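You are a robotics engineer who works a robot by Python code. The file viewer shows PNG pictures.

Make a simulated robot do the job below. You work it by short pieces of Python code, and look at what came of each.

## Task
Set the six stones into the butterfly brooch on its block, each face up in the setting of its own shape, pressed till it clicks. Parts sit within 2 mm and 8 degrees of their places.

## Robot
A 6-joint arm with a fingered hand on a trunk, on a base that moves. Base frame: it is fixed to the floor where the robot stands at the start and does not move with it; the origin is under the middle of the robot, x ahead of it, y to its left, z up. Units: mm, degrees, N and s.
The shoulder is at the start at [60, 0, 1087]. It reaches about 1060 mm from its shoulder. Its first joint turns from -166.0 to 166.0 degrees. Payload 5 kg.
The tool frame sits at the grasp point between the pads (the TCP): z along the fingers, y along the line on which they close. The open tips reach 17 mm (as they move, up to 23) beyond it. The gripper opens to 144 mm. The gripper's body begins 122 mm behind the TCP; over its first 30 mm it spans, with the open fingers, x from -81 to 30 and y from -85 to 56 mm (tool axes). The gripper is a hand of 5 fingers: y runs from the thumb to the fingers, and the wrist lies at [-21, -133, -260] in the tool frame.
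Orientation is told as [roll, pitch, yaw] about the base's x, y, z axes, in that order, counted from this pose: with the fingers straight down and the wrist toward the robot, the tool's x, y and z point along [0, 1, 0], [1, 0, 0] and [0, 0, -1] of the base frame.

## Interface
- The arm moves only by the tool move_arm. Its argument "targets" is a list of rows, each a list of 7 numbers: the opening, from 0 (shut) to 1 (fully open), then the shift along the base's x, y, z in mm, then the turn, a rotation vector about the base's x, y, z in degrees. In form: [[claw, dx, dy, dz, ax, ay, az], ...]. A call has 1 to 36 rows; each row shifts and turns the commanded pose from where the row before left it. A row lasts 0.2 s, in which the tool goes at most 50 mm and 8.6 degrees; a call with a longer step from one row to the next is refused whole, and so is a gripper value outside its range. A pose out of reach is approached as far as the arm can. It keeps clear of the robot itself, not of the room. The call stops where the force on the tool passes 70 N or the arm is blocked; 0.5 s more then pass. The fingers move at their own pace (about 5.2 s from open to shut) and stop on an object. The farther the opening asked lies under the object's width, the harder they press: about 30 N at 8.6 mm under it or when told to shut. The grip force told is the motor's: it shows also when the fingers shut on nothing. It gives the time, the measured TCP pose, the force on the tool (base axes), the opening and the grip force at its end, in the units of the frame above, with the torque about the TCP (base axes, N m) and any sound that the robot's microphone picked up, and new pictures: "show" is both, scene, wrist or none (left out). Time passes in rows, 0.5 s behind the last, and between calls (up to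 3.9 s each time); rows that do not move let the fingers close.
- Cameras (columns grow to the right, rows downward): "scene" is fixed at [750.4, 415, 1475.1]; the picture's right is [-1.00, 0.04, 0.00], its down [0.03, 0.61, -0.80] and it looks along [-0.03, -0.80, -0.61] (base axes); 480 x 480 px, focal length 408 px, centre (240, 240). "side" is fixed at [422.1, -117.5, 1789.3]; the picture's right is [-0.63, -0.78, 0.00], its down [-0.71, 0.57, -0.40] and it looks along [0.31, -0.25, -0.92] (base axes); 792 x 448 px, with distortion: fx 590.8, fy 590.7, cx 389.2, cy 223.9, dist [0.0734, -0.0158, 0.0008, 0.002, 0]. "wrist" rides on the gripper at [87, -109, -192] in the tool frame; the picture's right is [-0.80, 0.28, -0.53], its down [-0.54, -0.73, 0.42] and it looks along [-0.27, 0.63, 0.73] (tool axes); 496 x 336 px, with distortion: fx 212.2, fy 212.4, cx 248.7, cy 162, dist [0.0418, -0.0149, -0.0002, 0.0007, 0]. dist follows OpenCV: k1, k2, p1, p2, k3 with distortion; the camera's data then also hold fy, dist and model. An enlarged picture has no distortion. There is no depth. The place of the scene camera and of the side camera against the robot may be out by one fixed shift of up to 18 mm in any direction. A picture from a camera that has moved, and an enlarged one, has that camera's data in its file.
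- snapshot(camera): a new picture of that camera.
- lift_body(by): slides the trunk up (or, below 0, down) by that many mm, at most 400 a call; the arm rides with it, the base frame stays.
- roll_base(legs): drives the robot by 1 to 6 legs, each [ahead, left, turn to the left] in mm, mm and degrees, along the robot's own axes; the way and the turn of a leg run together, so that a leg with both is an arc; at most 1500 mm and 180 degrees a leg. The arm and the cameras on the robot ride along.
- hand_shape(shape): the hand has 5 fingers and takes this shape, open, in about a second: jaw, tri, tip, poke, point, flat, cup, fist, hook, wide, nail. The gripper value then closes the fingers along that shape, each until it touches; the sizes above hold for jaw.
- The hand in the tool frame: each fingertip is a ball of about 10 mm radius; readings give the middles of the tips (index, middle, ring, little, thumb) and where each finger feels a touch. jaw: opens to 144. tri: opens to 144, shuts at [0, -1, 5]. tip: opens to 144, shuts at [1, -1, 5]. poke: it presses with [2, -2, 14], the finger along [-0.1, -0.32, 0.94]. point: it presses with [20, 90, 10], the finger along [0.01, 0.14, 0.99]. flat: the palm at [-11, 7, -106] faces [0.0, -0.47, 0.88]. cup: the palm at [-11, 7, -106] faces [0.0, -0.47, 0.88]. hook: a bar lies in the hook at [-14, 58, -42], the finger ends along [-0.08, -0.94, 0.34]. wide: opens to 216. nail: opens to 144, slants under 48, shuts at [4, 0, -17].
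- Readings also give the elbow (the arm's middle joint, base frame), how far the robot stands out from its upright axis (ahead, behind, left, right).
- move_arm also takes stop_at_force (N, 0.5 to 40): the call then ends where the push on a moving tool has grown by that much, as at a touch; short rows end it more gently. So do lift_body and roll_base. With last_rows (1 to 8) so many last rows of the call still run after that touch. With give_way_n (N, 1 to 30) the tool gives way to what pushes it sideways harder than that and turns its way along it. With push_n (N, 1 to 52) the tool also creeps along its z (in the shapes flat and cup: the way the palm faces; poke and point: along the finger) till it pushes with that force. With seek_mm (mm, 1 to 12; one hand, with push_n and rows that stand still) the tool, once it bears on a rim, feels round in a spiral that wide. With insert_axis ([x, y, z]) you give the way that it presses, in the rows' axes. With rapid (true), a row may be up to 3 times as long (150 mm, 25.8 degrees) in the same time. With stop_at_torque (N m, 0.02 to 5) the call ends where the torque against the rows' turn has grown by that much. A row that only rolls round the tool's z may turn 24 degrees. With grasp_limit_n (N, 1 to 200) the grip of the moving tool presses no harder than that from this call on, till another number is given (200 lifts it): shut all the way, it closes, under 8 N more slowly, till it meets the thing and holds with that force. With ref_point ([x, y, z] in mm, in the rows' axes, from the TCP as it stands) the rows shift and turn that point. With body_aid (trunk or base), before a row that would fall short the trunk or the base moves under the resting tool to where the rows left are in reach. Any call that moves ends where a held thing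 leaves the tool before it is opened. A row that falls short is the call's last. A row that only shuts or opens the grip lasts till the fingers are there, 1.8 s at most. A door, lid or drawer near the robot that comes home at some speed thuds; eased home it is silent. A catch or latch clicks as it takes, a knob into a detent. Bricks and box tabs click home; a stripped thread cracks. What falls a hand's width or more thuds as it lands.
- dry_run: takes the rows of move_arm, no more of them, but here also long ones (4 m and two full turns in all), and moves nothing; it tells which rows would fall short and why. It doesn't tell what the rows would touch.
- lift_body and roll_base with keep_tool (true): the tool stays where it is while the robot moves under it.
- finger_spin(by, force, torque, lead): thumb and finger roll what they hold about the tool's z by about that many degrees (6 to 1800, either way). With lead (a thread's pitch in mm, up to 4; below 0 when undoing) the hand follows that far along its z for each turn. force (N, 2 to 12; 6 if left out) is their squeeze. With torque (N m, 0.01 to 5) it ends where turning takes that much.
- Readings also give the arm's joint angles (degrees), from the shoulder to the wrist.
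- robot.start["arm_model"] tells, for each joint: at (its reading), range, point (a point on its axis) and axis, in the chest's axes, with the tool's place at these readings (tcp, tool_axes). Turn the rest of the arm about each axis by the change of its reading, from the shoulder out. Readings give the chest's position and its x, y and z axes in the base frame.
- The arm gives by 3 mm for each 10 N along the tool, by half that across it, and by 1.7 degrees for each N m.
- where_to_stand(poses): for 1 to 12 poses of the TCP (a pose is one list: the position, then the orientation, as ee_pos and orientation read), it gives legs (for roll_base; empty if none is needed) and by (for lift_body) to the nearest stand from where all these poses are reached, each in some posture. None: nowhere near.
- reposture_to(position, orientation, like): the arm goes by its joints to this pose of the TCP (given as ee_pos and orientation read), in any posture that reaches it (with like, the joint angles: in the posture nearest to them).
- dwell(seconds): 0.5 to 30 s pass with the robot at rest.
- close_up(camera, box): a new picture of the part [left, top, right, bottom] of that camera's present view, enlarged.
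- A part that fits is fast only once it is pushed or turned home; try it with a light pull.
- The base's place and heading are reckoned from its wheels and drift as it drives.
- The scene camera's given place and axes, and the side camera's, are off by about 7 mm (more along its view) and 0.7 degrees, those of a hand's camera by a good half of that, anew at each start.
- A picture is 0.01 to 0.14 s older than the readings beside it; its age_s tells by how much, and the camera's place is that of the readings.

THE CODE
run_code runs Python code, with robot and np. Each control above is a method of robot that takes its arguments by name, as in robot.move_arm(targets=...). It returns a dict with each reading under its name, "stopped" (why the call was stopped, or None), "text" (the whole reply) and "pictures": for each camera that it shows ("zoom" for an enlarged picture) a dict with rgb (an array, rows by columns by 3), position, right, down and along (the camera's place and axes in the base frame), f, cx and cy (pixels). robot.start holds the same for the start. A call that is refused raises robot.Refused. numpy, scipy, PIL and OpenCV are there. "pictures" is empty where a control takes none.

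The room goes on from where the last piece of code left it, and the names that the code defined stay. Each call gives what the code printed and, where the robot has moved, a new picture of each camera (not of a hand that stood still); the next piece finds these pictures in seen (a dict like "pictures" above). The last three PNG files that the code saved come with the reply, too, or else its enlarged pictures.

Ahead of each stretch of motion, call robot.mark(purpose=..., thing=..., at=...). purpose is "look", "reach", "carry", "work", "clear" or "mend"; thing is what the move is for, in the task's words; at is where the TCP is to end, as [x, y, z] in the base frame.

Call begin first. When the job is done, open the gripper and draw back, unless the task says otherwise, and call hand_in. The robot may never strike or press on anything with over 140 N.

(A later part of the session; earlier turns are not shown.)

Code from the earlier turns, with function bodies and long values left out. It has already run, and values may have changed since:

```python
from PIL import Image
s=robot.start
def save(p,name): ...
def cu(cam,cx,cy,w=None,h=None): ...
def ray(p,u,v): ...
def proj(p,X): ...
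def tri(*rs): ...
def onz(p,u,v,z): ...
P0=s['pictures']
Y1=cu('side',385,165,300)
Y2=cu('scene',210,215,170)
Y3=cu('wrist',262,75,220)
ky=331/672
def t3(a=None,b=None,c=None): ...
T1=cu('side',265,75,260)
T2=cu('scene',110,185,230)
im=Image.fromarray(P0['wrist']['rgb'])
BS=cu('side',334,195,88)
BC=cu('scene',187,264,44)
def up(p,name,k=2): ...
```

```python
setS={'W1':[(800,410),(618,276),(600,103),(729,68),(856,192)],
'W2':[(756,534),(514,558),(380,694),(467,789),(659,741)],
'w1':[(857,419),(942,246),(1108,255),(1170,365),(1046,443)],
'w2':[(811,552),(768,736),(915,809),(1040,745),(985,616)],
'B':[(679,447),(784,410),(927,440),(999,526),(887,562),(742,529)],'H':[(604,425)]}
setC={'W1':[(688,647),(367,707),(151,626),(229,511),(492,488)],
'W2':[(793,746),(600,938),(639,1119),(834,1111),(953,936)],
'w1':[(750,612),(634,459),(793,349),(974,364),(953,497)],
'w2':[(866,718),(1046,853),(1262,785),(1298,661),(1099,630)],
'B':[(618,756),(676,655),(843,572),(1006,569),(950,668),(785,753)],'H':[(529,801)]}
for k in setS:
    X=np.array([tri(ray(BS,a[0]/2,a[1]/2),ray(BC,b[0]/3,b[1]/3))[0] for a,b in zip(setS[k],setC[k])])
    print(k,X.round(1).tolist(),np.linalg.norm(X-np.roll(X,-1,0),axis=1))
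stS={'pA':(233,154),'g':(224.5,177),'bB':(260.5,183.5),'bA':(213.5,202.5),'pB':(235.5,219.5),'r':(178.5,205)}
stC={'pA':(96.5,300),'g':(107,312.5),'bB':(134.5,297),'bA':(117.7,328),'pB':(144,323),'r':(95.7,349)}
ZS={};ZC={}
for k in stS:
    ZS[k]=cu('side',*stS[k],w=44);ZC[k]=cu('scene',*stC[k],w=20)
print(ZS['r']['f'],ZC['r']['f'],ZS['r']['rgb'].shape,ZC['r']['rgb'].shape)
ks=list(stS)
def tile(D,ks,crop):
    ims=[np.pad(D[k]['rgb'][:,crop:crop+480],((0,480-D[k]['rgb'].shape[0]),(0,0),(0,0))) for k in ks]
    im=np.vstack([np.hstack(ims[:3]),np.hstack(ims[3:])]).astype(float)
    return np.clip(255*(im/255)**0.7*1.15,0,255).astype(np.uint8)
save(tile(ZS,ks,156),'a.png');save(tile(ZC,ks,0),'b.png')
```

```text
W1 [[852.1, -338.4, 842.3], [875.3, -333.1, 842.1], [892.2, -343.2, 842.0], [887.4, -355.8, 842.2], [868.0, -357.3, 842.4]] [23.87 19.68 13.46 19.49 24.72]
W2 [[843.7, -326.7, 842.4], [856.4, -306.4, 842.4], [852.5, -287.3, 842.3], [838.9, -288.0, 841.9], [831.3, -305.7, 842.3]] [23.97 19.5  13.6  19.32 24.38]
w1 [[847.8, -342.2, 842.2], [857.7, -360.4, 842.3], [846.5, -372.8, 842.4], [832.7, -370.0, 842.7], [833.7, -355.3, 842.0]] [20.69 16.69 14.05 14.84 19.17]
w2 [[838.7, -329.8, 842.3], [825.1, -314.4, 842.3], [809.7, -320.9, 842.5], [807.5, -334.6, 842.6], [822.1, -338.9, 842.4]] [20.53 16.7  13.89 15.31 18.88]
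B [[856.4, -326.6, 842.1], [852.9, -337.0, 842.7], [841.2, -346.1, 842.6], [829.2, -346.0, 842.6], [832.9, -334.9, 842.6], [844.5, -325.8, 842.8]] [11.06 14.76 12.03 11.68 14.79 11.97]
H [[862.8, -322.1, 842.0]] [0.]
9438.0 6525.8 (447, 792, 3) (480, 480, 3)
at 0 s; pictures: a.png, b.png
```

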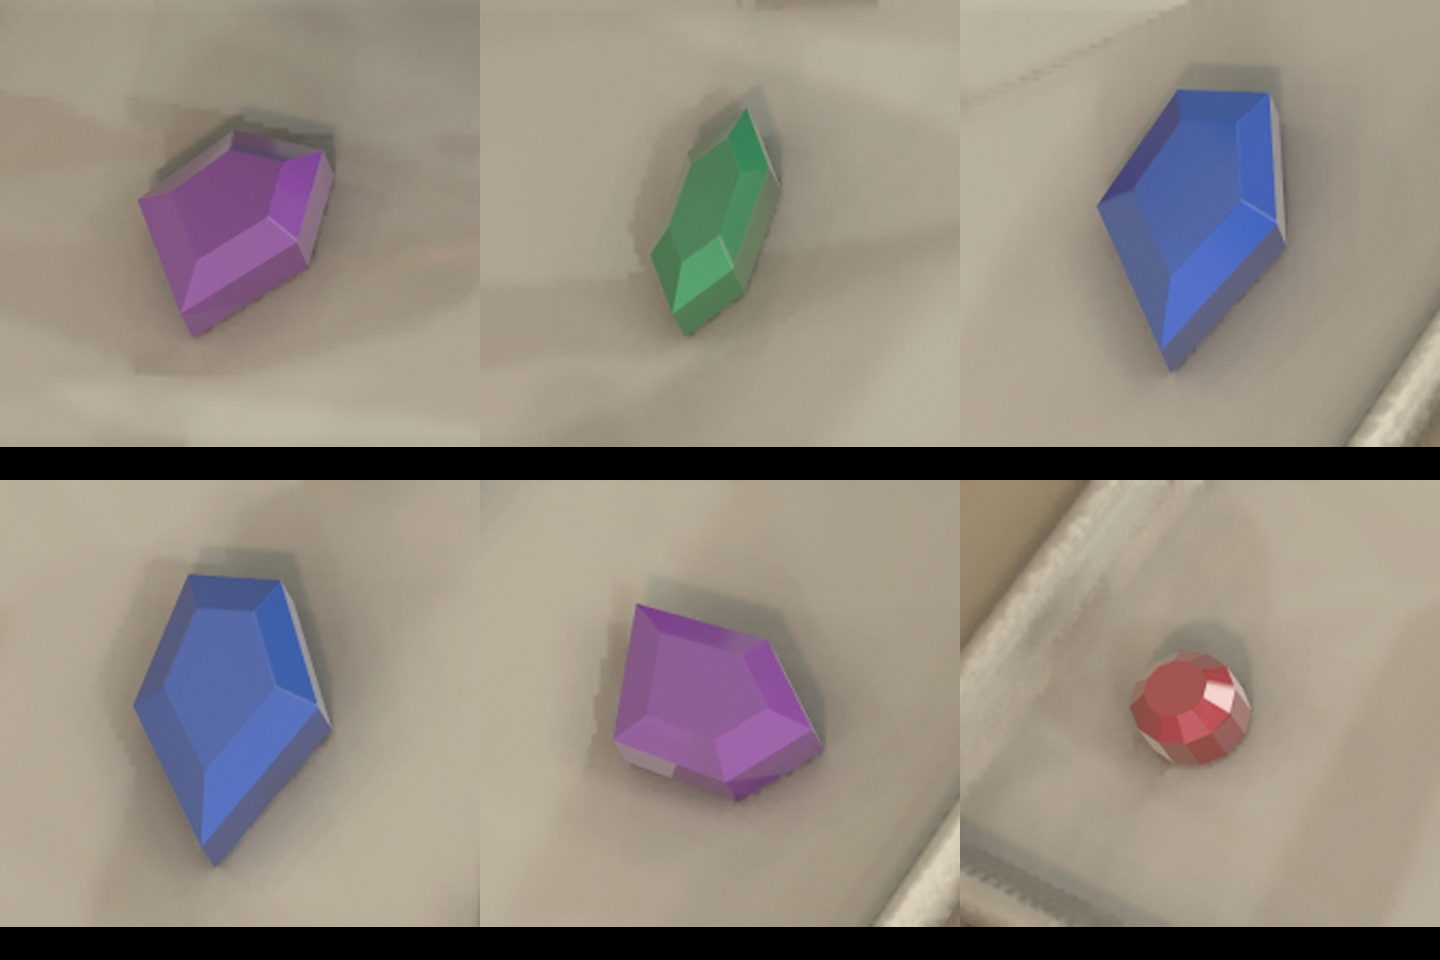

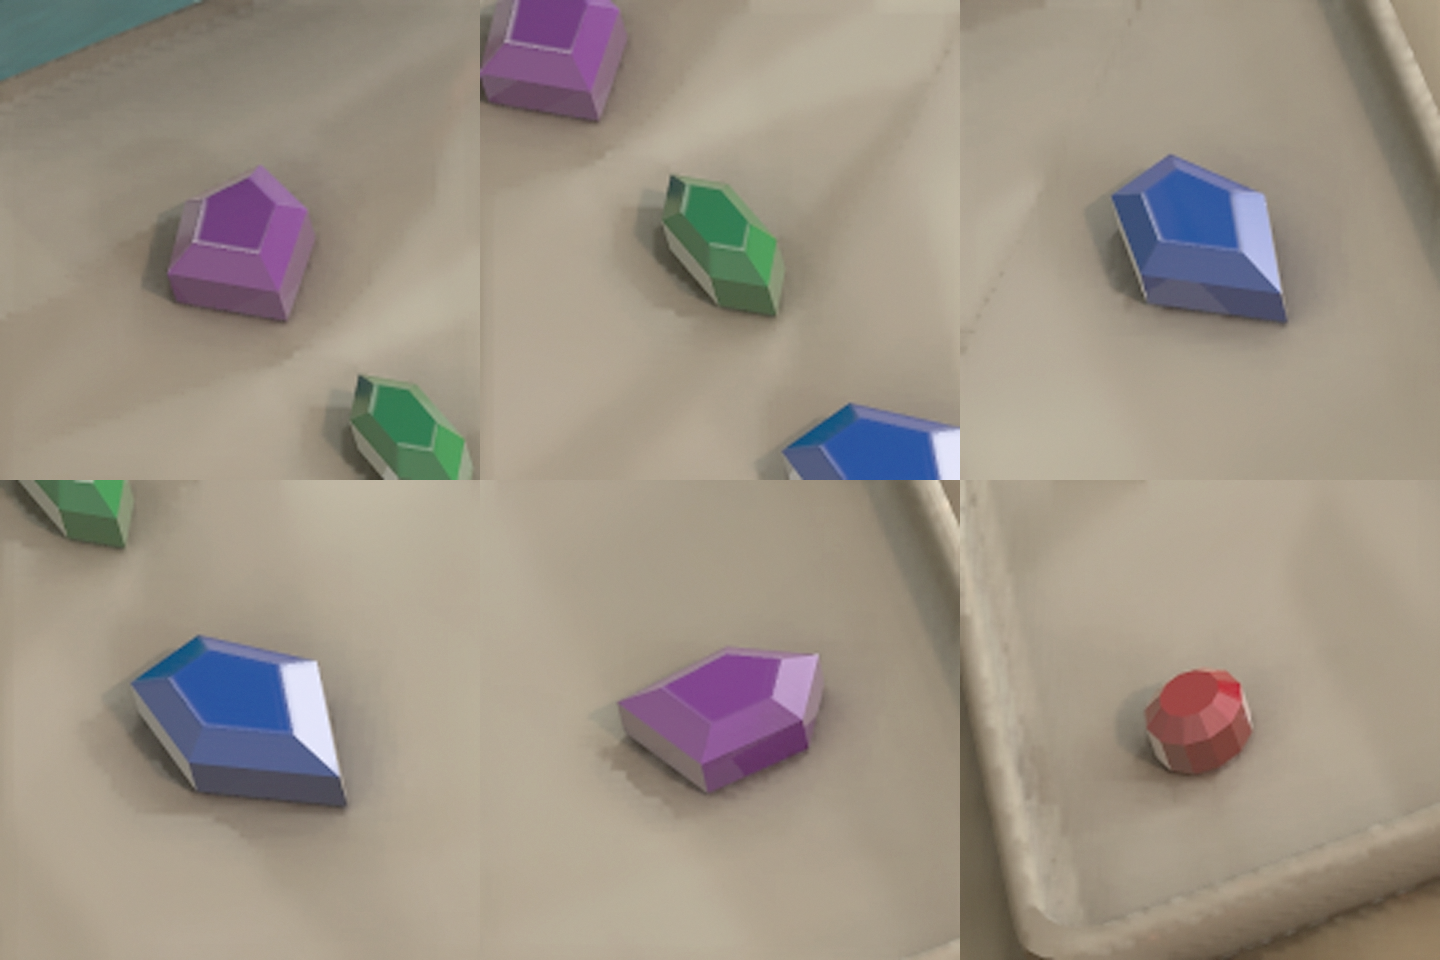

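```python
gS={'pA':[(180,312),(138,200),(234,130),(324,151),(297,241)],'g':[(672,314),(651,254),(690,158),(746,108),(769,165),(732,267)],
'bB':[(1161,347),(1097,205),(1178,89),(1270,94),(1277,220)],'bA':[(201,845),(134,704),(189,574),(282,581),(318,706)],
'pB':[(637,603),(614,741),(724,781),(812,728),(769,640)],'r':[(1175,688)]}
gC={'pA':[(285,291),(168,273),(183,204),(260,166),(308,208)],'g':[(775,287),(713,277),(662,219),(670,174),(722,182),(779,236)],
'bB':[(1283,292),(1143,274),(1112,196),(1171,154),(1265,193)],'bA':[(341,776),(192,762),(132,685),(199,635),(318,660)],
'pB':[(618,703),(704,763),(803,720),(818,654),(728,647)],'r':[(1189,693)]}
def rs(k,a): return ray(ZS[k],a[0]%480+156,a[1]%480)
def rc(k,b): return ray(ZC[k],b[0]%480,b[1]%480)
for k in gS:
    X=np.array([tri(rs(k,a),rc(k,b))[0] for a,b in zip(gS[k],gC[k])])
    print(k,X.round(1).tolist(),np.linalg.norm(X-np.roll(X,-1,0),axis=1))
for k,a,b in[('pA',(193,338),(286,321)),('pA',(196,259),(259,251)),('bB',(1171,373),(1287,323)),('bB',(1170,276),(1239,249)),('bA',(215,868),(347,807)),('bA',(205,772),(291,730))]:
    print(k,tri(rs(k,a),rc(k,b))[0])
def ccw(P):
    P=np.array(P)[:,:2];A=np.sum(P[:,0]*np.roll(P[:,1],-1)-P[:,1]*np.roll(P[:,0],-1))
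    return P if A>0 else np.vstack([P[:1],P[:0:-1]])
def angs(P):
    a=np.roll(P,-1,0)-P;b=np.roll(P,1,0)-P
    return np.degrees(np.arccos((a*b).sum(1)/np.linalg.norm(a,axis=1)/np.linalg.norm(b,axis=1)))
def hit(r,z): return r[0]+r[1]*(z-r[0][2])/r[1][2]
for k in['bA','bB','pA','pB','g']:
  for P in(ccw([hit(rs(k,a),820.5) for a in gS[k]]),ccw([hit(rc(k,a),820.5) for a in gC[k]])):
    print(k,np.linalg.norm(P-np.roll(P,-1,0),axis=1),angs(P))
for k in['W1','W2','w1','w2','B']:
  for P in(ccw([onz(BS,a[0]/2,a[1]/2,842.3) for a in setS[k]]),ccw([onz(BC,a[0]/3,a[1]/3,842.3) for a in setC[k]])):
    print(k,np.linalg.norm(P-np.roll(P,-1,0),axis=1),angs(P))
```

```text
pA [[1039.2, -231.6, 820.6], [1056.1, -236.2, 819.8], [1057.6, -250.3, 819.1], [1048.4, -257.1, 819.4], [1039.4, -247.7, 820.1]] [17.55 14.27 11.45 12.93 16.14]
g [[1006.9, -194.1, 820.6], [1015.6, -196.6, 820.1], [1024.2, -207.1, 820.1], [1025.3, -215.6, 820.0], [1017.6, -213.7, 819.9], [1007.9, -202.9, 820.8]] [ 9.   13.58  8.64  7.9  14.57  8.82]
bB [[950.9, -236.4, 820.7], [971.0, -240.9, 820.4], [978.0, -256.8, 820.2], [970.9, -264.8, 820.2], [956.3, -256.0, 820.6]] [20.61 17.31 10.69 17.   20.36]
bA [[969.4, -148.4, 820.7], [989.2, -151.8, 820.4], [999.8, -165.6, 819.9], [992.5, -173.4, 820.1], [976.0, -168.0, 820.6]] [20.14 17.32 10.74 17.37 20.74]
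pB [[945.5, -173.2, 820.3], [932.4, -161.9, 820.9], [920.6, -168.9, 820.7], [920.0, -180.1, 820.8], [932.3, -182.3, 820.3]] [17.23 13.7  11.29 12.49 15.97]
r [[1018.5, -108.9, 822.8]] [0.]
pA [1039.99 -231.8   814.11]
pA [1043.07 -236.79  822.94]
bB [ 951.02 -236.29  814.5 ]
bB [ 957.05 -242.17  823.18]
bA [ 969.54 -148.31  814.58]
bA [ 975.86 -153.62  823.37]
bA [20.77 17.   10.81 17.09 20.25] [ 61.59 126.72 115.33  99.66 136.69]
bA [20.62 17.07 10.75 16.79 19.75] [ 62.45 125.29 113.7  101.39 137.16]
bB [20.33 16.67 10.79 17.21 20.51] [ 62.17 136.4  101.12 114.29 126.02]
bB [20.31 16.8  10.65 17.05 20.45] [ 62.14 135.73 100.45 115.4  126.28]
pA [16.01 12.46 11.37 14.12 16.61] [ 76.53 135.91  95.81 122.43 109.32]
pA [15.93 12.17 11.44 13.37 17.42] [ 74.57 136.59  97.   123.1  108.73]
pB [17.1  13.77 11.28 12.4  16.07] [ 75.84 108.4  123.88  96.57 135.3 ]
pB [16.66 13.66 11.35 12.17 15.89] [ 75.11 110.2  122.01  95.9  136.77]
g [ 8.77 13.72  8.34  8.81 13.03  8.53] [ 68.52 146.32 143.21  66.06 152.62 143.26]
g [ 9.27 14.15  7.58  8.28 14.13  8.9 ] [ 67.55 144.83 147.29  71.2  144.99 144.14]
W1 [25.04 19.5  13.51 19.88 24.12] [ 62.26 125.82 115.98  99.53 136.41]
W1 [24.55 19.35 13.75 19.25 23.62] [ 64.44 124.2  114.7  101.46 135.2 ]
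W2 [24.07 19.47 13.76 19.37 24.29] [ 62.76 136.29  98.62 115.82 126.51]
W2 [23.95 19.67 13.61 19.63 24.68] [ 62.2  136.57 100.75 113.44 127.03]
w1 [19.14 14.97 14.01 16.76 20.99] [ 76.03 136.33  97.88 121.24 108.52]
w1 [19.03 15.63 13.88 16.73 20.48] [ 76.69 134.56  96.74 121.69 110.32]
w2 [20.46 16.73 13.93 15.25 18.86] [ 77.89 108.39 121.93  97.32 134.47]
w2 [20.64 16.72 13.9  15.23 18.92] [ 77.52 107.56 123.22  96.47 135.23]
B [11.27 14.99 11.7  12.12 14.78 11.11] [ 75.69 140.2  146.04  71.86 141.11 145.1 ]
B [12.06 14.6  11.65 11.98 14.71 11.67] [ 73.5  141.08 146.02  72.84 141.82 144.75]
at 0 s; pictures: none, as the robot has not moved
```

```python
W=P0['wrist']
n_=np.array([0.911,0.412])
for nm,(u,v),z in[('divider foot',(240,408),0),('divider top',(291,262),790),('edge',(0,188),812),('edge',(290,250),812),('edge',(500,305),812),('end panel foot',(415,422),0),('stool',(293,375),0),('stool2',(393,368),0),('wall foot',(420,660),0),('bin pedal',(290,545),20),('shelf',(0,372),0),('shelf',(236,396),0)]:
    X=onz(W,u/2,v/2,z);print(nm,X,X[:2]@n_)
for z in(150,250,300,350):
    print(z,[ (onz(W,u/2,v/2,z)[:2].round(0).tolist(),round(np.linalg.norm(onz(W,u/2,v/2,z)[:2]))) for u,v in[(10,410),(85,440),(135,495),(146,570),(120,645)]])
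for nm,(u,v),z in[('pedal',(517,415),20),('bin top',(570,345),280),('bin top l',(520,345),280),('panel foot',(458,283),0),('wall foot',(465,275),0),('wall foot',(700,400),0),('divider',(385,425),0)]:
    X=onz(P0['side'],u,v,z);print(nm,X,X[:2]@n_)
print('bin',tri(ray(P0['side'],570,345),ray(W,408/2,523/2)))
a=cu('wrist',125,200,250);up(a,'a.png',2.5)
b=cu('scene',400,400,160);up(b,'b.png',2)
print(robot.where_to_stand(poses=[[1048,-244,815,0,0,-50],[1016,-205,815,0,0,40],[845,-335,845,0,0,-55],[845,-360,845,0,0,-110],[985,-161,815,0,0,-100]]))
```

```text
divider foot [ 546.39 -194.56    0.  ] 417.5972097599356
divider top [ 513.41 -207.03  790.  ] 382.4234001618577
edge [399.08  14.55 812.  ] 369.55582525216744
edge [ 513.51 -201.44  812.  ] 384.8176318923334
edge [ 641.95 -486.64  812.  ] 384.32349453189795
end panel foot [ 750.3  -645.99    0.  ] 417.3736118069775
stool [ 692.86 -252.64    0.  ] 527.1068895080826
stool2 [ 877.4  -497.37    0.  ] 594.3972466062942
wall foot [ 199.38 -928.5     0.  ] -200.90899487210623
bin pedal [ 310.56 -486.17   20.  ] 82.61485829504943
shelf [393.21 233.06   0.  ] 454.24039192336033
shelf [ 568.93 -167.78    0.  ] 449.1700840693532
150 [([320.0, 108.0], 337), ([324.0, -21.0], 325), ([274.0, -156.0], 315), ([174.0, -257.0], 310), ([67.0, -296.0], 304)]
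250 [([308.0, 71.0], 316), ([312.0, -46.0], 315), ([266.0, -170.0], 316), ([175.0, -262.0], 315), ([77.0, -298.0], 308)]
300 [([302.0, 53.0], 307), ([306.0, -59.0], 312), ([262.0, -177.0], 316), ([175.0, -264.0], 317), ([82.0, -299.0], 310)]
350 [([296.0, 34.0], 298), ([300.0, -72.0], 308), ([258.0, -184.0], 317), ([176.0, -267.0], 320), ([87.0, -300.0], 312)]
pedal [ 342.42 -517.25   20.  ] 98.84285012827621
bin top [ 393.09 -681.04  280.  ] 77.51973154521777
bin top l [ 470.82 -582.35  280.  ] 188.98625263113107
panel foot [ 742.02 -652.6     0.  ] 407.1085061232773
wall foot [ 748.12 -687.61    0.  ] 398.2416794487023
wall foot [  53.22 -959.33    0.  ] -346.75737665006625
divider [ 555.42 -208.42    0.  ] 420.12170210313514
bin (array([ 393.73, -640.14,  367.22]), [np.float64(7.882903463799498), np.float64(7.882903463799556)])
{'stopped': None, 'text': 'legs: None\nby: None', 'legs': None, 'by': None, 'pictures': {}}
at 0 s; pictures: scene, wrist, side, a.png, b.png
```

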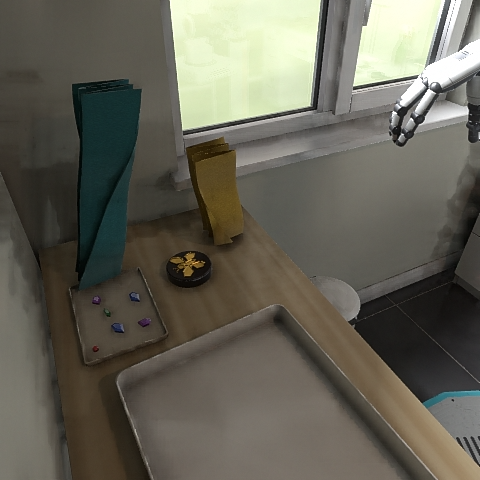

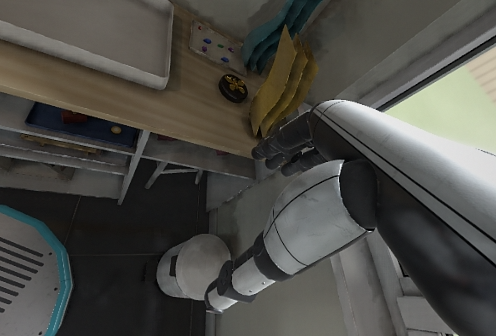

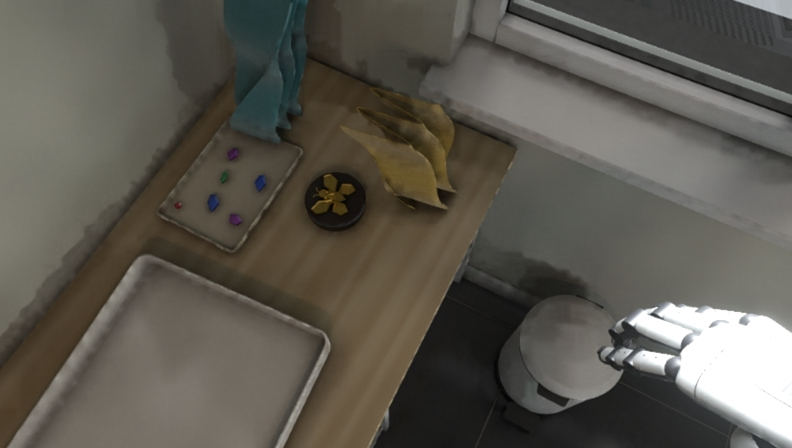

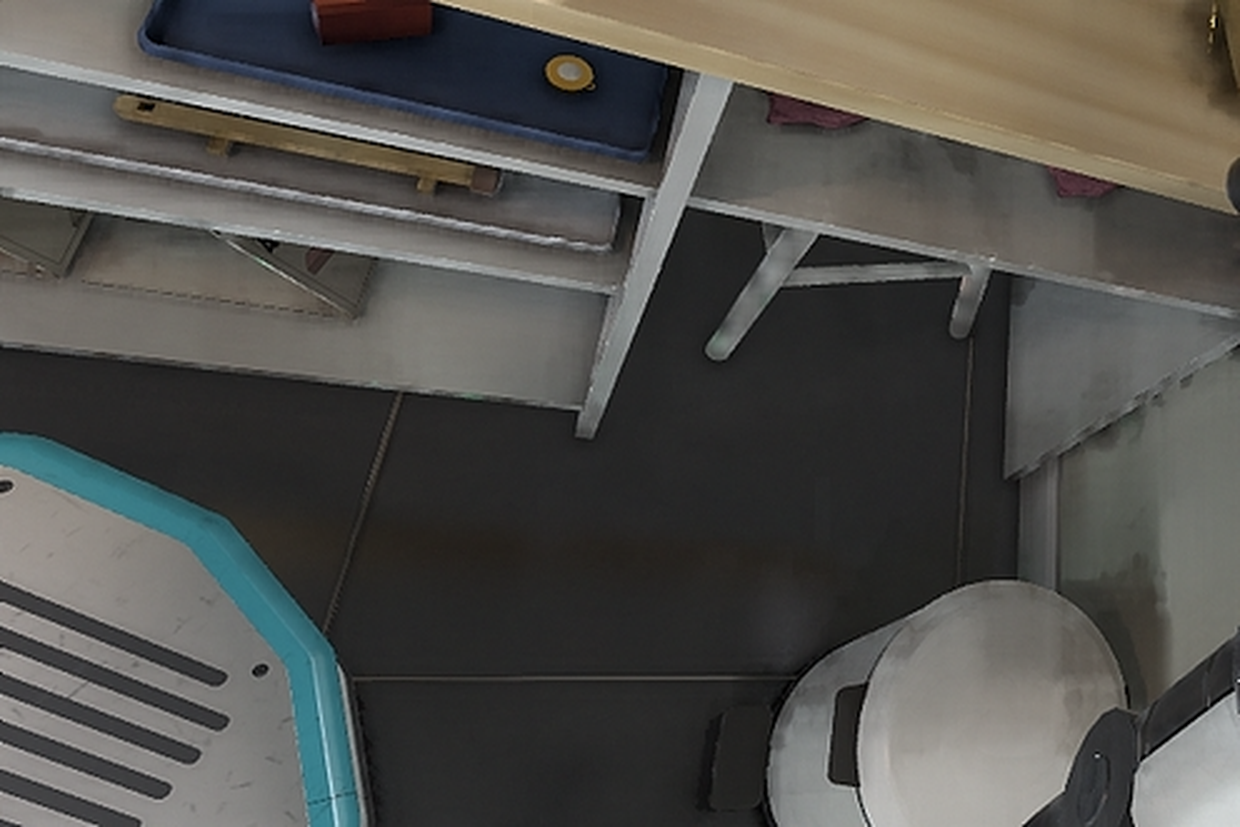

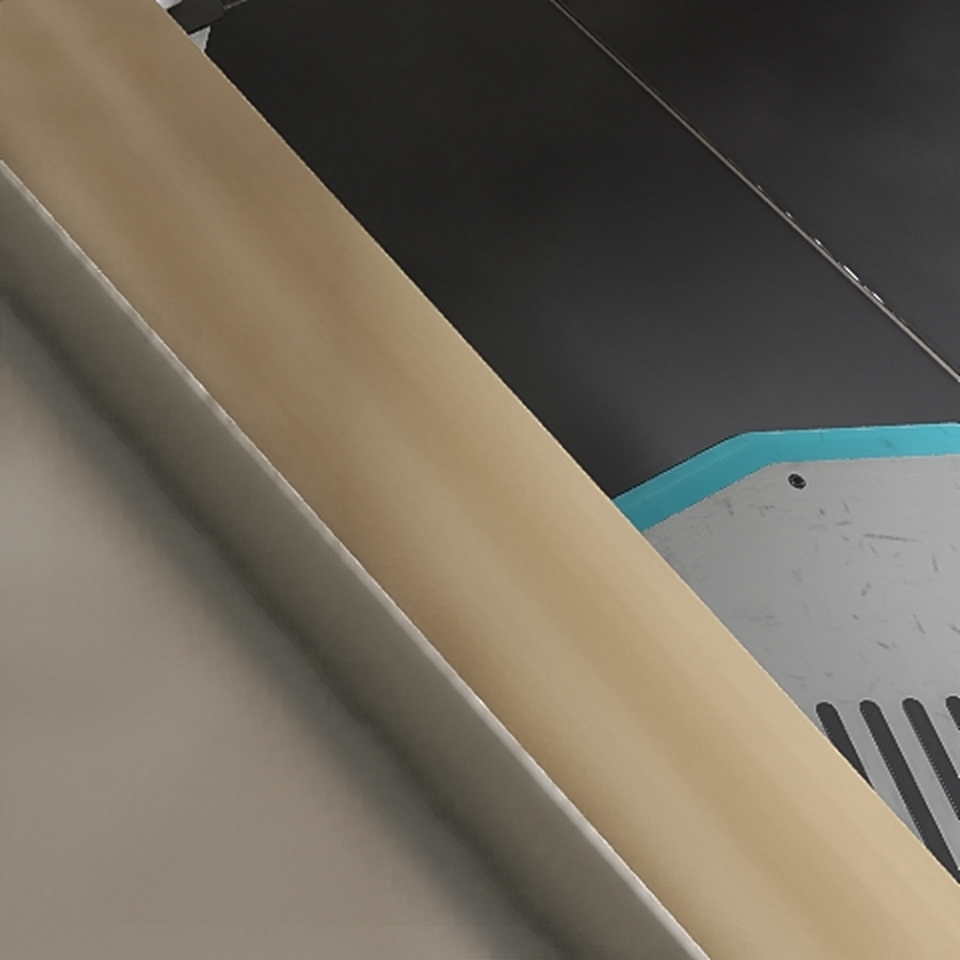

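```python
from scipy.spatial.transform import Rotation as Rot
from scipy.optimize import least_squares
AM=s['arm_model']
q0=np.array(AM['at']);PT=np.array(AM['point']);AX=np.array(AM['axis']);RG=np.array(AM['range'])
R0=np.array([[0,1,0],[1,0,0],[0,0,-1.]]).T
def Rtool(o): return Rot.from_euler('xyz',o,degrees=True).as_matrix()@R0
def fk(q,full=False):
    R=np.eye(3);t=np.zeros(3);pts=[]
    for i in range(7):
        pts.append(R@PT[i]+t)
        if i==2: continue
        Ri=Rot.from_rotvec(AX[i]/np.linalg.norm(AX[i])*np.radians(q[i]-q0[i])).as_matrix()
        t=t+R@(PT[i]-Ri@PT[i]);R=R@Ri
    p=R@np.array(AM['tcp'])+t;Rt=R@np.array(AM['tool_axes']).T
    return (p,Rt,np.array(pts)) if full else (p,Rt)
idx=[0,1,3,4,5,6]
def ik(p,R,base=(150,-165,0),cz=1086,qi=None):
    Rb=Rot.from_euler('z',base[2],degrees=True).as_matrix();o=np.array([base[0],base[1],cz])
    pl=Rb.T@(np.array(p)-o);Rl=Rb.T@R
    if qi is None: qi=np.array([0,50,0,60,0,50,-90.])
    def f(x):
        q=np.zeros(7);q[idx]=x;a,b=fk(q)
        return np.r_[a-pl,300*Rot.from_matrix(b@Rl.T).as_rotvec()]
    r=least_squares(f,np.clip(qi[idx],RG[idx,0]+.1,RG[idx,1]-.1),bounds=(RG[idx,0],RG[idx,1]),max_nfev=60)
    q=np.zeros(7);q[idx]=r.x
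    return q,np.linalg.norm(r.fun),fk(q,True)[2]@Rb.T+o
Rt=np.array(AM['tool_axes']).T
print((PT-np.array(AM['tcp']))@Rt)
cen={'pA':(1048,-244),'g':(1016,-205),'bB':(965,-251),'bA':(985,-161),'pB':(930,-173),'r':(1018,-109),'br':(845,-335)}
for k,c in cen.items():
    out=[]
    for sg in(1,-1):
        q=None
        for y in range(0,181,10):
            q,e,pts=ik([*c,815 if k!='br' else 843],Rtool([0,0,sg*y]),qi=q)
            if e>1: break
            last=(sg*y,q.round(0))
        out.append(last)
    print(k,out)
```

```text
[[ 402.05 -234.46  196.83]
 [ 402.14 -234.51   25.23]
 [ 404.98 -235.25  -80.87]
 [ 373.83 -227.81 -329.56]
 [ 240.64 -195.97 -332.99]
 [ -21.3  -133.37 -260.25]
 [ -21.35  -91.25 -204.36]]
pA [(30, array([ 13.,  72.,   0.,  36.,  18.,  57., -75.])), (-60, array([ -2.,  72.,   0.,  34., -57.,  70.,  58.]))]
g [(50, array([ 12.,  72.,   0.,  34.,  18.,  70., -97.])), (-80, array([ -7.,  81.,   0.,  18., -67.,  97.,  64.]))]
bB [(70, array([  17.,   77.,    0.,   26.,   10.,   93., -123.])), (-100, array([ -4.,  75.,   0.,  30., -69., 104.,  77.]))]
bA [(70, array([  10.,   76.,    0.,   28.,   13.,   87., -116.])), (-90, array([-10.,  80.,   0.,  20., -70., 107.,  70.]))]
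pB [(90, array([  11.,   73.,    0.,   33.,    6.,  101., -139.])), (-110, array([ -9.,  74.,   0.,  32., -70., 115.,  85.]))]
r [(60, array([  5.,  78.,   0.,  25.,  15.,  77., -99.])), (-70, array([-13.,  77.,   0.,  26., -65.,  90.,  66.]))]
br [(100, array([  24.,   66.,    0.,   42.,   -8.,  115., -166.])), (-160, array([  8.,  74.,   0.,  28., -75., 144.,  93.]))]
at 0 s; pictures: none, as the robot has not moved
```

```python
X,e=tri(ray(P0['side'],420,88),ray(P0['scene'],177,183));print(X,e)
for u,v in[(600,165),(790,238)]: print(onz(P0['side'],u,v,X[2]))
HS0=cu('side',660,350,132);HC0=cu('scene',435,110,90)
up(HS0,'a.png',1.5);up(HC0,'b.png',2)
def tips(r):
    R=Rtool(r['orientation']);return np.array(r['fingertips'])@R.T+np.array(r['ee_pos'])
print(proj(HS0,tips(s))*1.5,proj(HC0,tips(s))*2)
```

```text
[ 881.63 -556.05  935.18] [np.float64(3.138676373249483), np.float64(3.138676373249541)]
[ 582.74 -687.33  935.18]
[ 318.23 -812.15  935.18]
[[ 125.55  408.89]
 [ 246.3   272.17]
 [ 385.87  146.18]
 [ 595.25    8.87]
 [1211.68 1431.69]] [[ 93.16 850.08]
 [ 35.76 807.79]
 [  4.6  729.55]
 [ 11.04 573.17]
 [862.13 804.77]]
at 0 s; pictures: a.png, b.png
```

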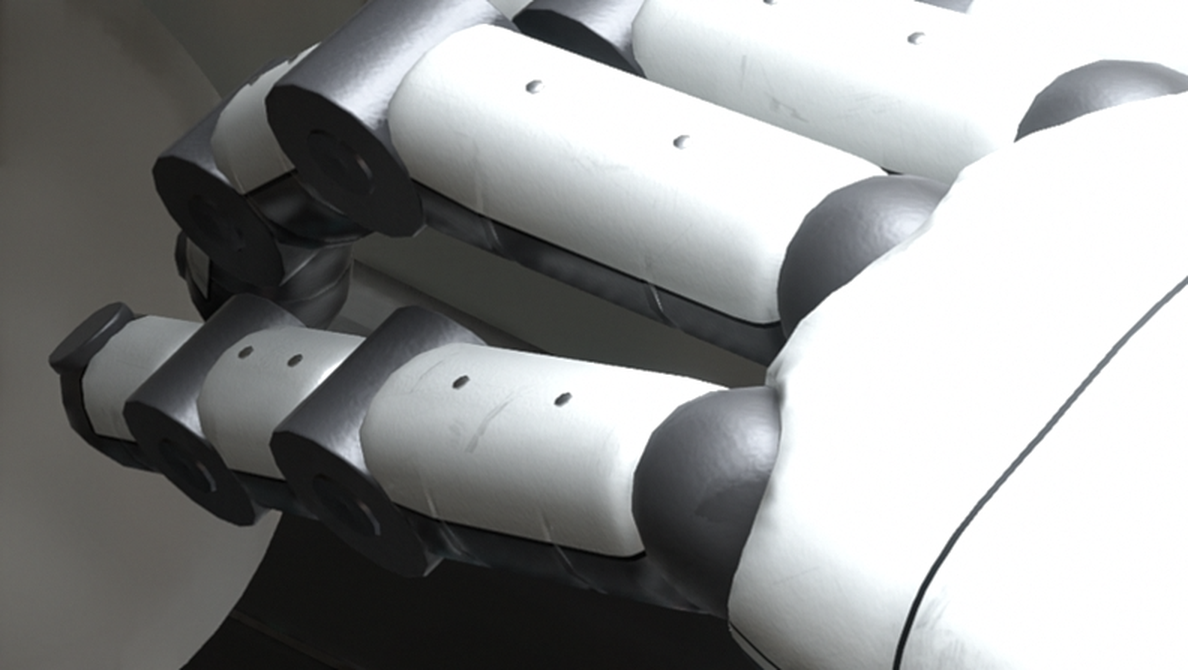

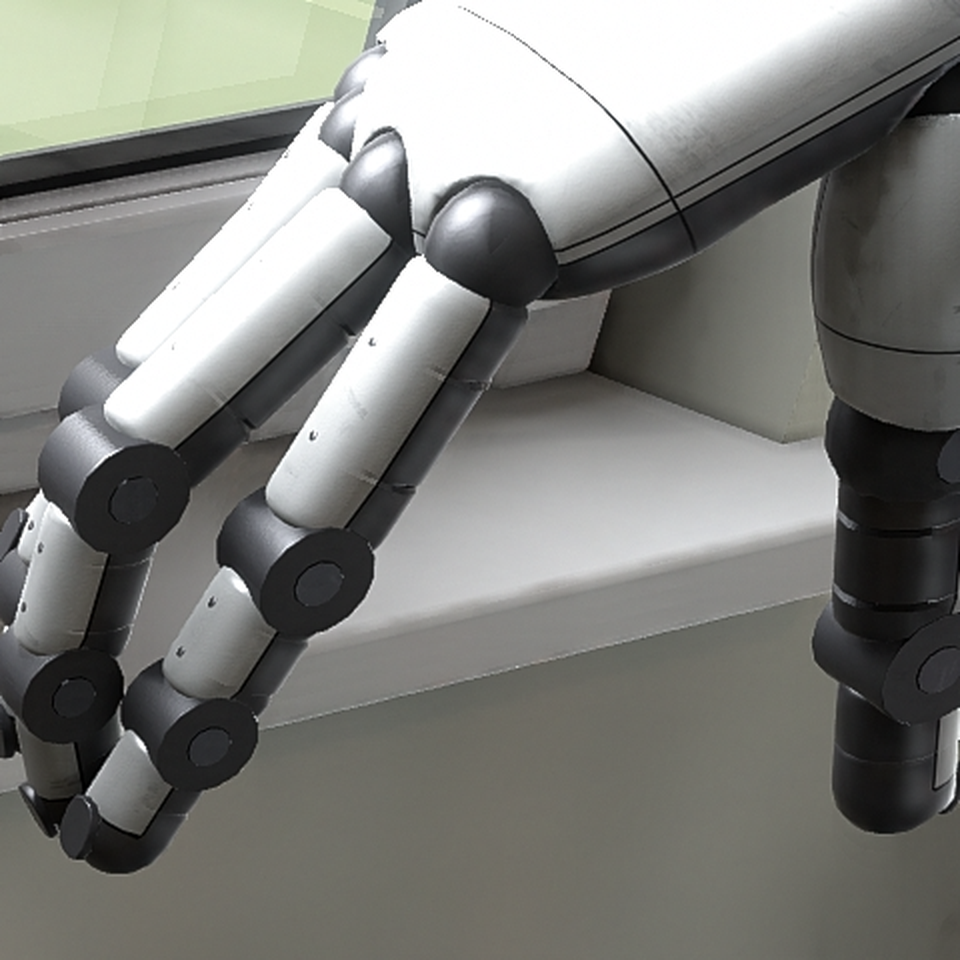

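```python
pz=cu('side',540,400,132);up(np.clip(255*(pz['rgb']/255.)**0.5,0,255).astype(np.uint8),'a.png',1)
T3=cu('wrist',285,45,130);up(np.clip(255*(T3['rgb']/255.)**0.6,0,255).astype(np.uint8),'b.png',2)
T4=cu('side',270,70,240);up(np.clip(255*(T4['rgb']/255.)**0.6,0,255).astype(np.uint8)[:,200:600],'c.png',2)
for u,v in[(722,706),(708,808)]:
    print([onz(a,u/2.5,v/2.5,z) for z in(0,30,60)])
```

```text
[array([ 364.32, -468.93,    0.  ]), array([ 360.17, -465.41,   30.  ]), array([ 356.03, -461.9 ,   60.  ])]
[array([ 277.84, -507.82,    0.  ]), array([ 275.69, -503.4 ,   30.  ]), array([ 273.53, -498.99,   60.  ])]
at 0 s; pictures: a.png, b.png, c.png
```

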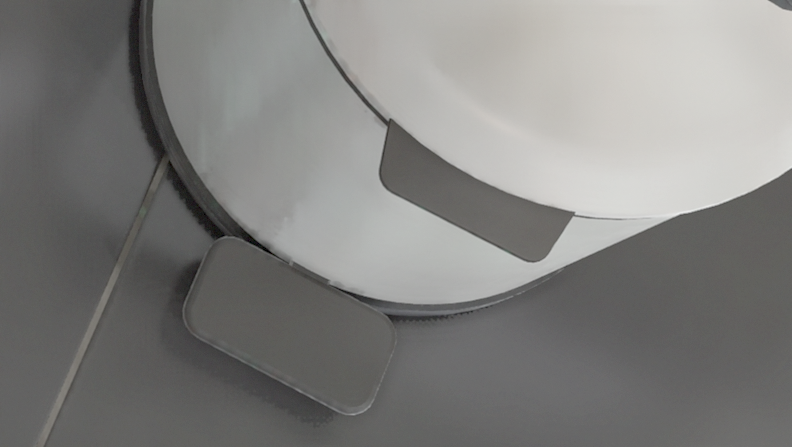

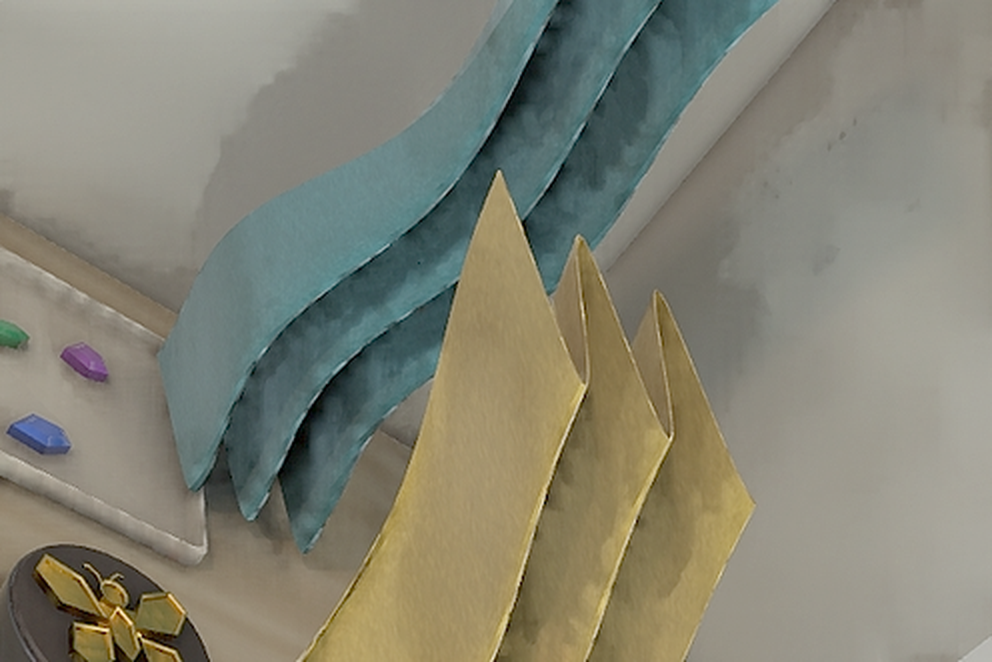

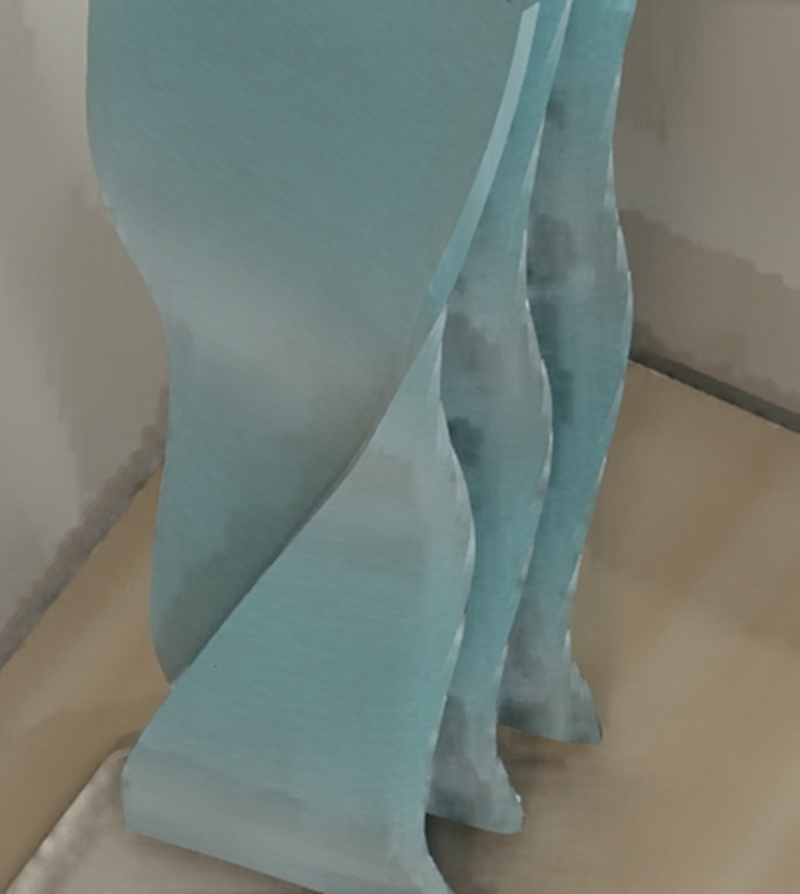

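```python
def match(r,p,edge,k):
    edge=np.array(edge,float)/k;best=[]
    for i in range(len(edge)-1):
        for t in np.linspace(0,1,30):
            q=edge[i]*(1-t)+edge[i+1]*t
            X,e=tri(r,ray(p,*q));best.append((e[0],X))
    return min(best,key=lambda x:x[0])
eR=[(195,490),(225,420),(265,350),(330,290),(420,220),(470,160),(510,80),(555,0)]
eF=[(160,355),(185,295),(230,225),(300,185),(380,145),(440,95),(475,35),(495,0)]
for b in[(503,851),(520,760),(528,660),(533,560),(542,460),(558,360),(572,280),(580,220)]:
    print('R',b,match(ray(T2,b[0]/2,b[1]/2),T3,eR,2))
for b in[(328,921),(355,830),(395,720),(430,620),(470,515),(510,435),(545,360),(568,270)]:
    print('F',b,match(ray(T2,b[0]/2,b[1]/2),T3,eF,2))
eL=[(305,310),(300,260),(308,190),(302,145),(275,100),(270,50),(272,0)]
for b in[(334,860),(334,760),(336,660),(338,560),(340,460),(343,360),(344,280),(343,200)]:
    print('L',b,match(ray(T2,b[0]/2,b[1]/2),T1,eL,1))
print(onz(pz,185,325,40),onz(pz,355,414,40))
```

```text
R (503, 851) (np.float64(2.208855336558304), array([1006.93, -325.88,  820.25]))
R (520, 760) (np.float64(0.1976521294965765), array([ 982.96, -318.13,  890.57]))
R (528, 660) (np.float64(0.04964438539393713), array([ 968.78, -322.68,  953.72]))
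R (533, 560) (np.float64(0.13382636244817525), array([ 959.77, -336.28, 1006.73]))
R (542, 460) (np.float64(0.04391553313910612), array([ 946.51, -338.87, 1063.14]))
R (558, 360) (np.float64(1.6613261750791157), array([ 928.49, -332.22, 1118.  ]))
R (572, 280) (np.float64(18.371823325873084), array([ 914.57, -337.42, 1137.75]))
R (580, 220) (np.float64(30.697333557583256), array([ 905.1 , -340.42, 1152.41]))
F (328, 921) (np.float64(1.8320168514253248), array([1090.67, -270.35,  821.7 ]))
F (355, 830) (np.float64(0.24930567891309663), array([1059.84, -267.91,  886.23]))
F (395, 720) (np.float64(0.1586323915023831), array([1028.46, -279.15,  949.21]))
F (430, 620) (np.float64(0.0891279834369661), array([1006.16, -299.59,  996.06]))
F (470, 515) (np.float64(0.13778404178930517), array([ 980.17, -315.61, 1046.24]))
F (510, 435) (np.float64(0.006410027108285788), array([ 952.92, -314.24, 1090.31]))
F (545, 360) (np.float64(11.817138188996099), array([ 929.49, -318.14, 1113.93]))
F (568, 270) (np.float64(29.613273060854645), array([ 910.1 , -323.49, 1136.79]))
L (334, 860) (np.float64(15.938824541394164), array([1101.95, -300.35,  849.32]))
L (334, 760) (np.float64(0.9684538060598692), array([1071.15, -291.67,  915.37]))
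L (336, 660) (np.float64(0.17933719015907132), array([1055.77, -294.99,  976.07]))
L (338, 560) (np.float64(0.13979971719815223), array([1046.52, -307.79, 1027.23]))
L (340, 460) (np.float64(0.10412134665250924), array([1033.74, -310.87, 1080.59]))
L (343, 360) (np.float64(0.08415785130472496), array([1016.95, -301.37, 1136.33]))
L (344, 280) (np.float64(0.14327743182793104), array([1009.33, -305.25, 1172.63]))
L (343, 200) (np.float64(2.2760738482180582), array([1001.1 , -309.09, 1205.31]))
[ 361.94 -481.34   40.  ] [ 283.42 -515.91   40.  ]
at 0 s; pictures: none, as the robot has not moved
```

```python
LOG=[]
def show(r):
    print({k:r.get(k) for k in('stopped','clock','ee_pos','orientation','wrist_force','moment','gripper_width','gripper_force')})
    ex={k:v for k,v in r.items() if k not in('stopped','clock','ee_pos','orientation','wrist_force','moment','gripper_width','gripper_force','text','pictures','chest axes','stands out','trunk travel left (down, up)','shape')}
    print(ex)
robot.mark(purpose='reach',thing='green body stone',at=[454,-568,1111])
r=robot.hand_shape(shape='tip');show(r)
r=robot.roll_base(legs=[[160,-167,0]]);show(r);cur=r
```

```text
{'stopped': None, 'clock': 0.9, 'ee_pos': [294.2, -403.6, 1111.7], 'orientation': [0.0, 0.0, -0.1], 'wrist_force': [-0.1, -0.3, 0.2], 'moment': [-0.01, 0.01, 0.03], 'gripper_width': 140.1, 'gripper_force': 0.0}
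{'fingertips': [[1.3, 76.4, 6.1], [-12.9, -4.6, -60.0], [-36.6, -11.8, -76.2], [-51.8, -13.2, -81.4], [-0.4, -82.7, 2.7]], 'joint angles': [76.6, -1.6, 0.0, 106.7, 14.7, 82.8, -112.4], 'elbow': [67.6, -30.3, 1442.7], 'robot x, y, heading': [-1.0, 2.7, 0.2], 'chest position': [-0.5, -1.2, 1086.1]}
{'stopped': None, 'clock': 2.9, 'ee_pos': [453.5, -567.6, 1110.9], 'orientation': [0.1, 0.0, -0.1], 'wrist_force': [-0.7, -0.5, 0.0], 'moment': [-0.02, 0.02, 0.01], 'gripper_width': 140.1, 'gripper_force': 0.0}
{'fingertips': [[1.3, 76.4, 6.1], [-13.2, -5.1, -66.9], [-35.0, -11.3, -78.0], [-51.1, -12.2, -87.5], [-0.4, -82.7, 2.7]], 'joint angles': [76.6, -1.6, 0.0, 106.7, 14.7, 82.9, -112.5], 'elbow': [226.6, -193.0, 1440.5], 'robot x, y, heading': [161.9, -166.0, -0.2], 'chest position': [160.1, -166.7, 1086.1]}
at 3 s; pictures: scene, wrist, side
```

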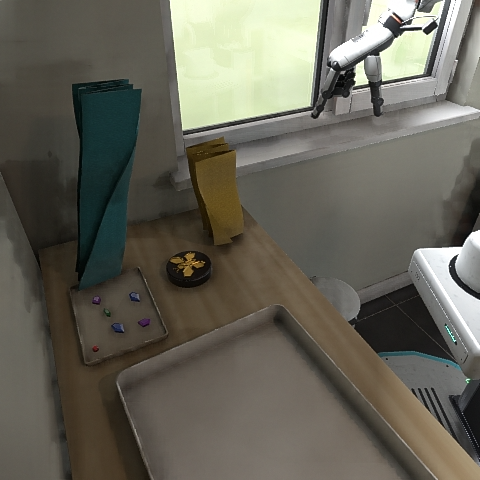

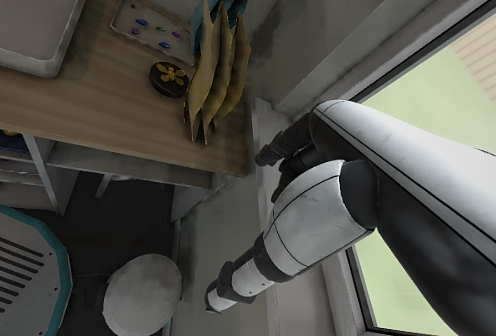

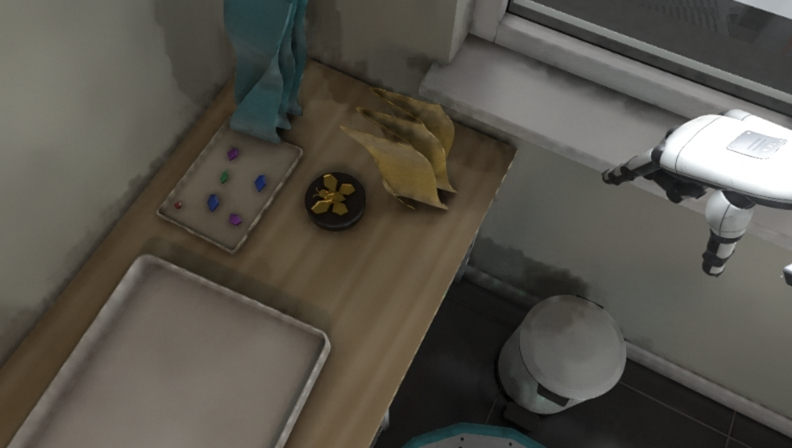

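```python
R1=cur;W1pic=seen['wrist']
HC1=cu('scene',378,65,135);HS1=cu('side',680,195,330)
up(HC1,'a.png',2.5);up(HS1,'b.png',2)
print(proj(HC1,tips(cur))*2.5,proj(HS1,tips(cur))*2)
WB1=cu('wrist',170,77,60);WS1=cu('wrist',153,27,80)
```

```text
[[  15.59 1041.18]
 [ 333.72  753.47]
 [ 342.65  687.63]
 [ 336.69  635.13]
 [ 579.71 1018.8 ]] [[ 719.08  372.77]
 [1112.28  430.24]
 [1213.84  376.42]
 [1280.51  322.65]
 [1191.92  796.44]]
at 3 s; pictures: a.png, b.png
```

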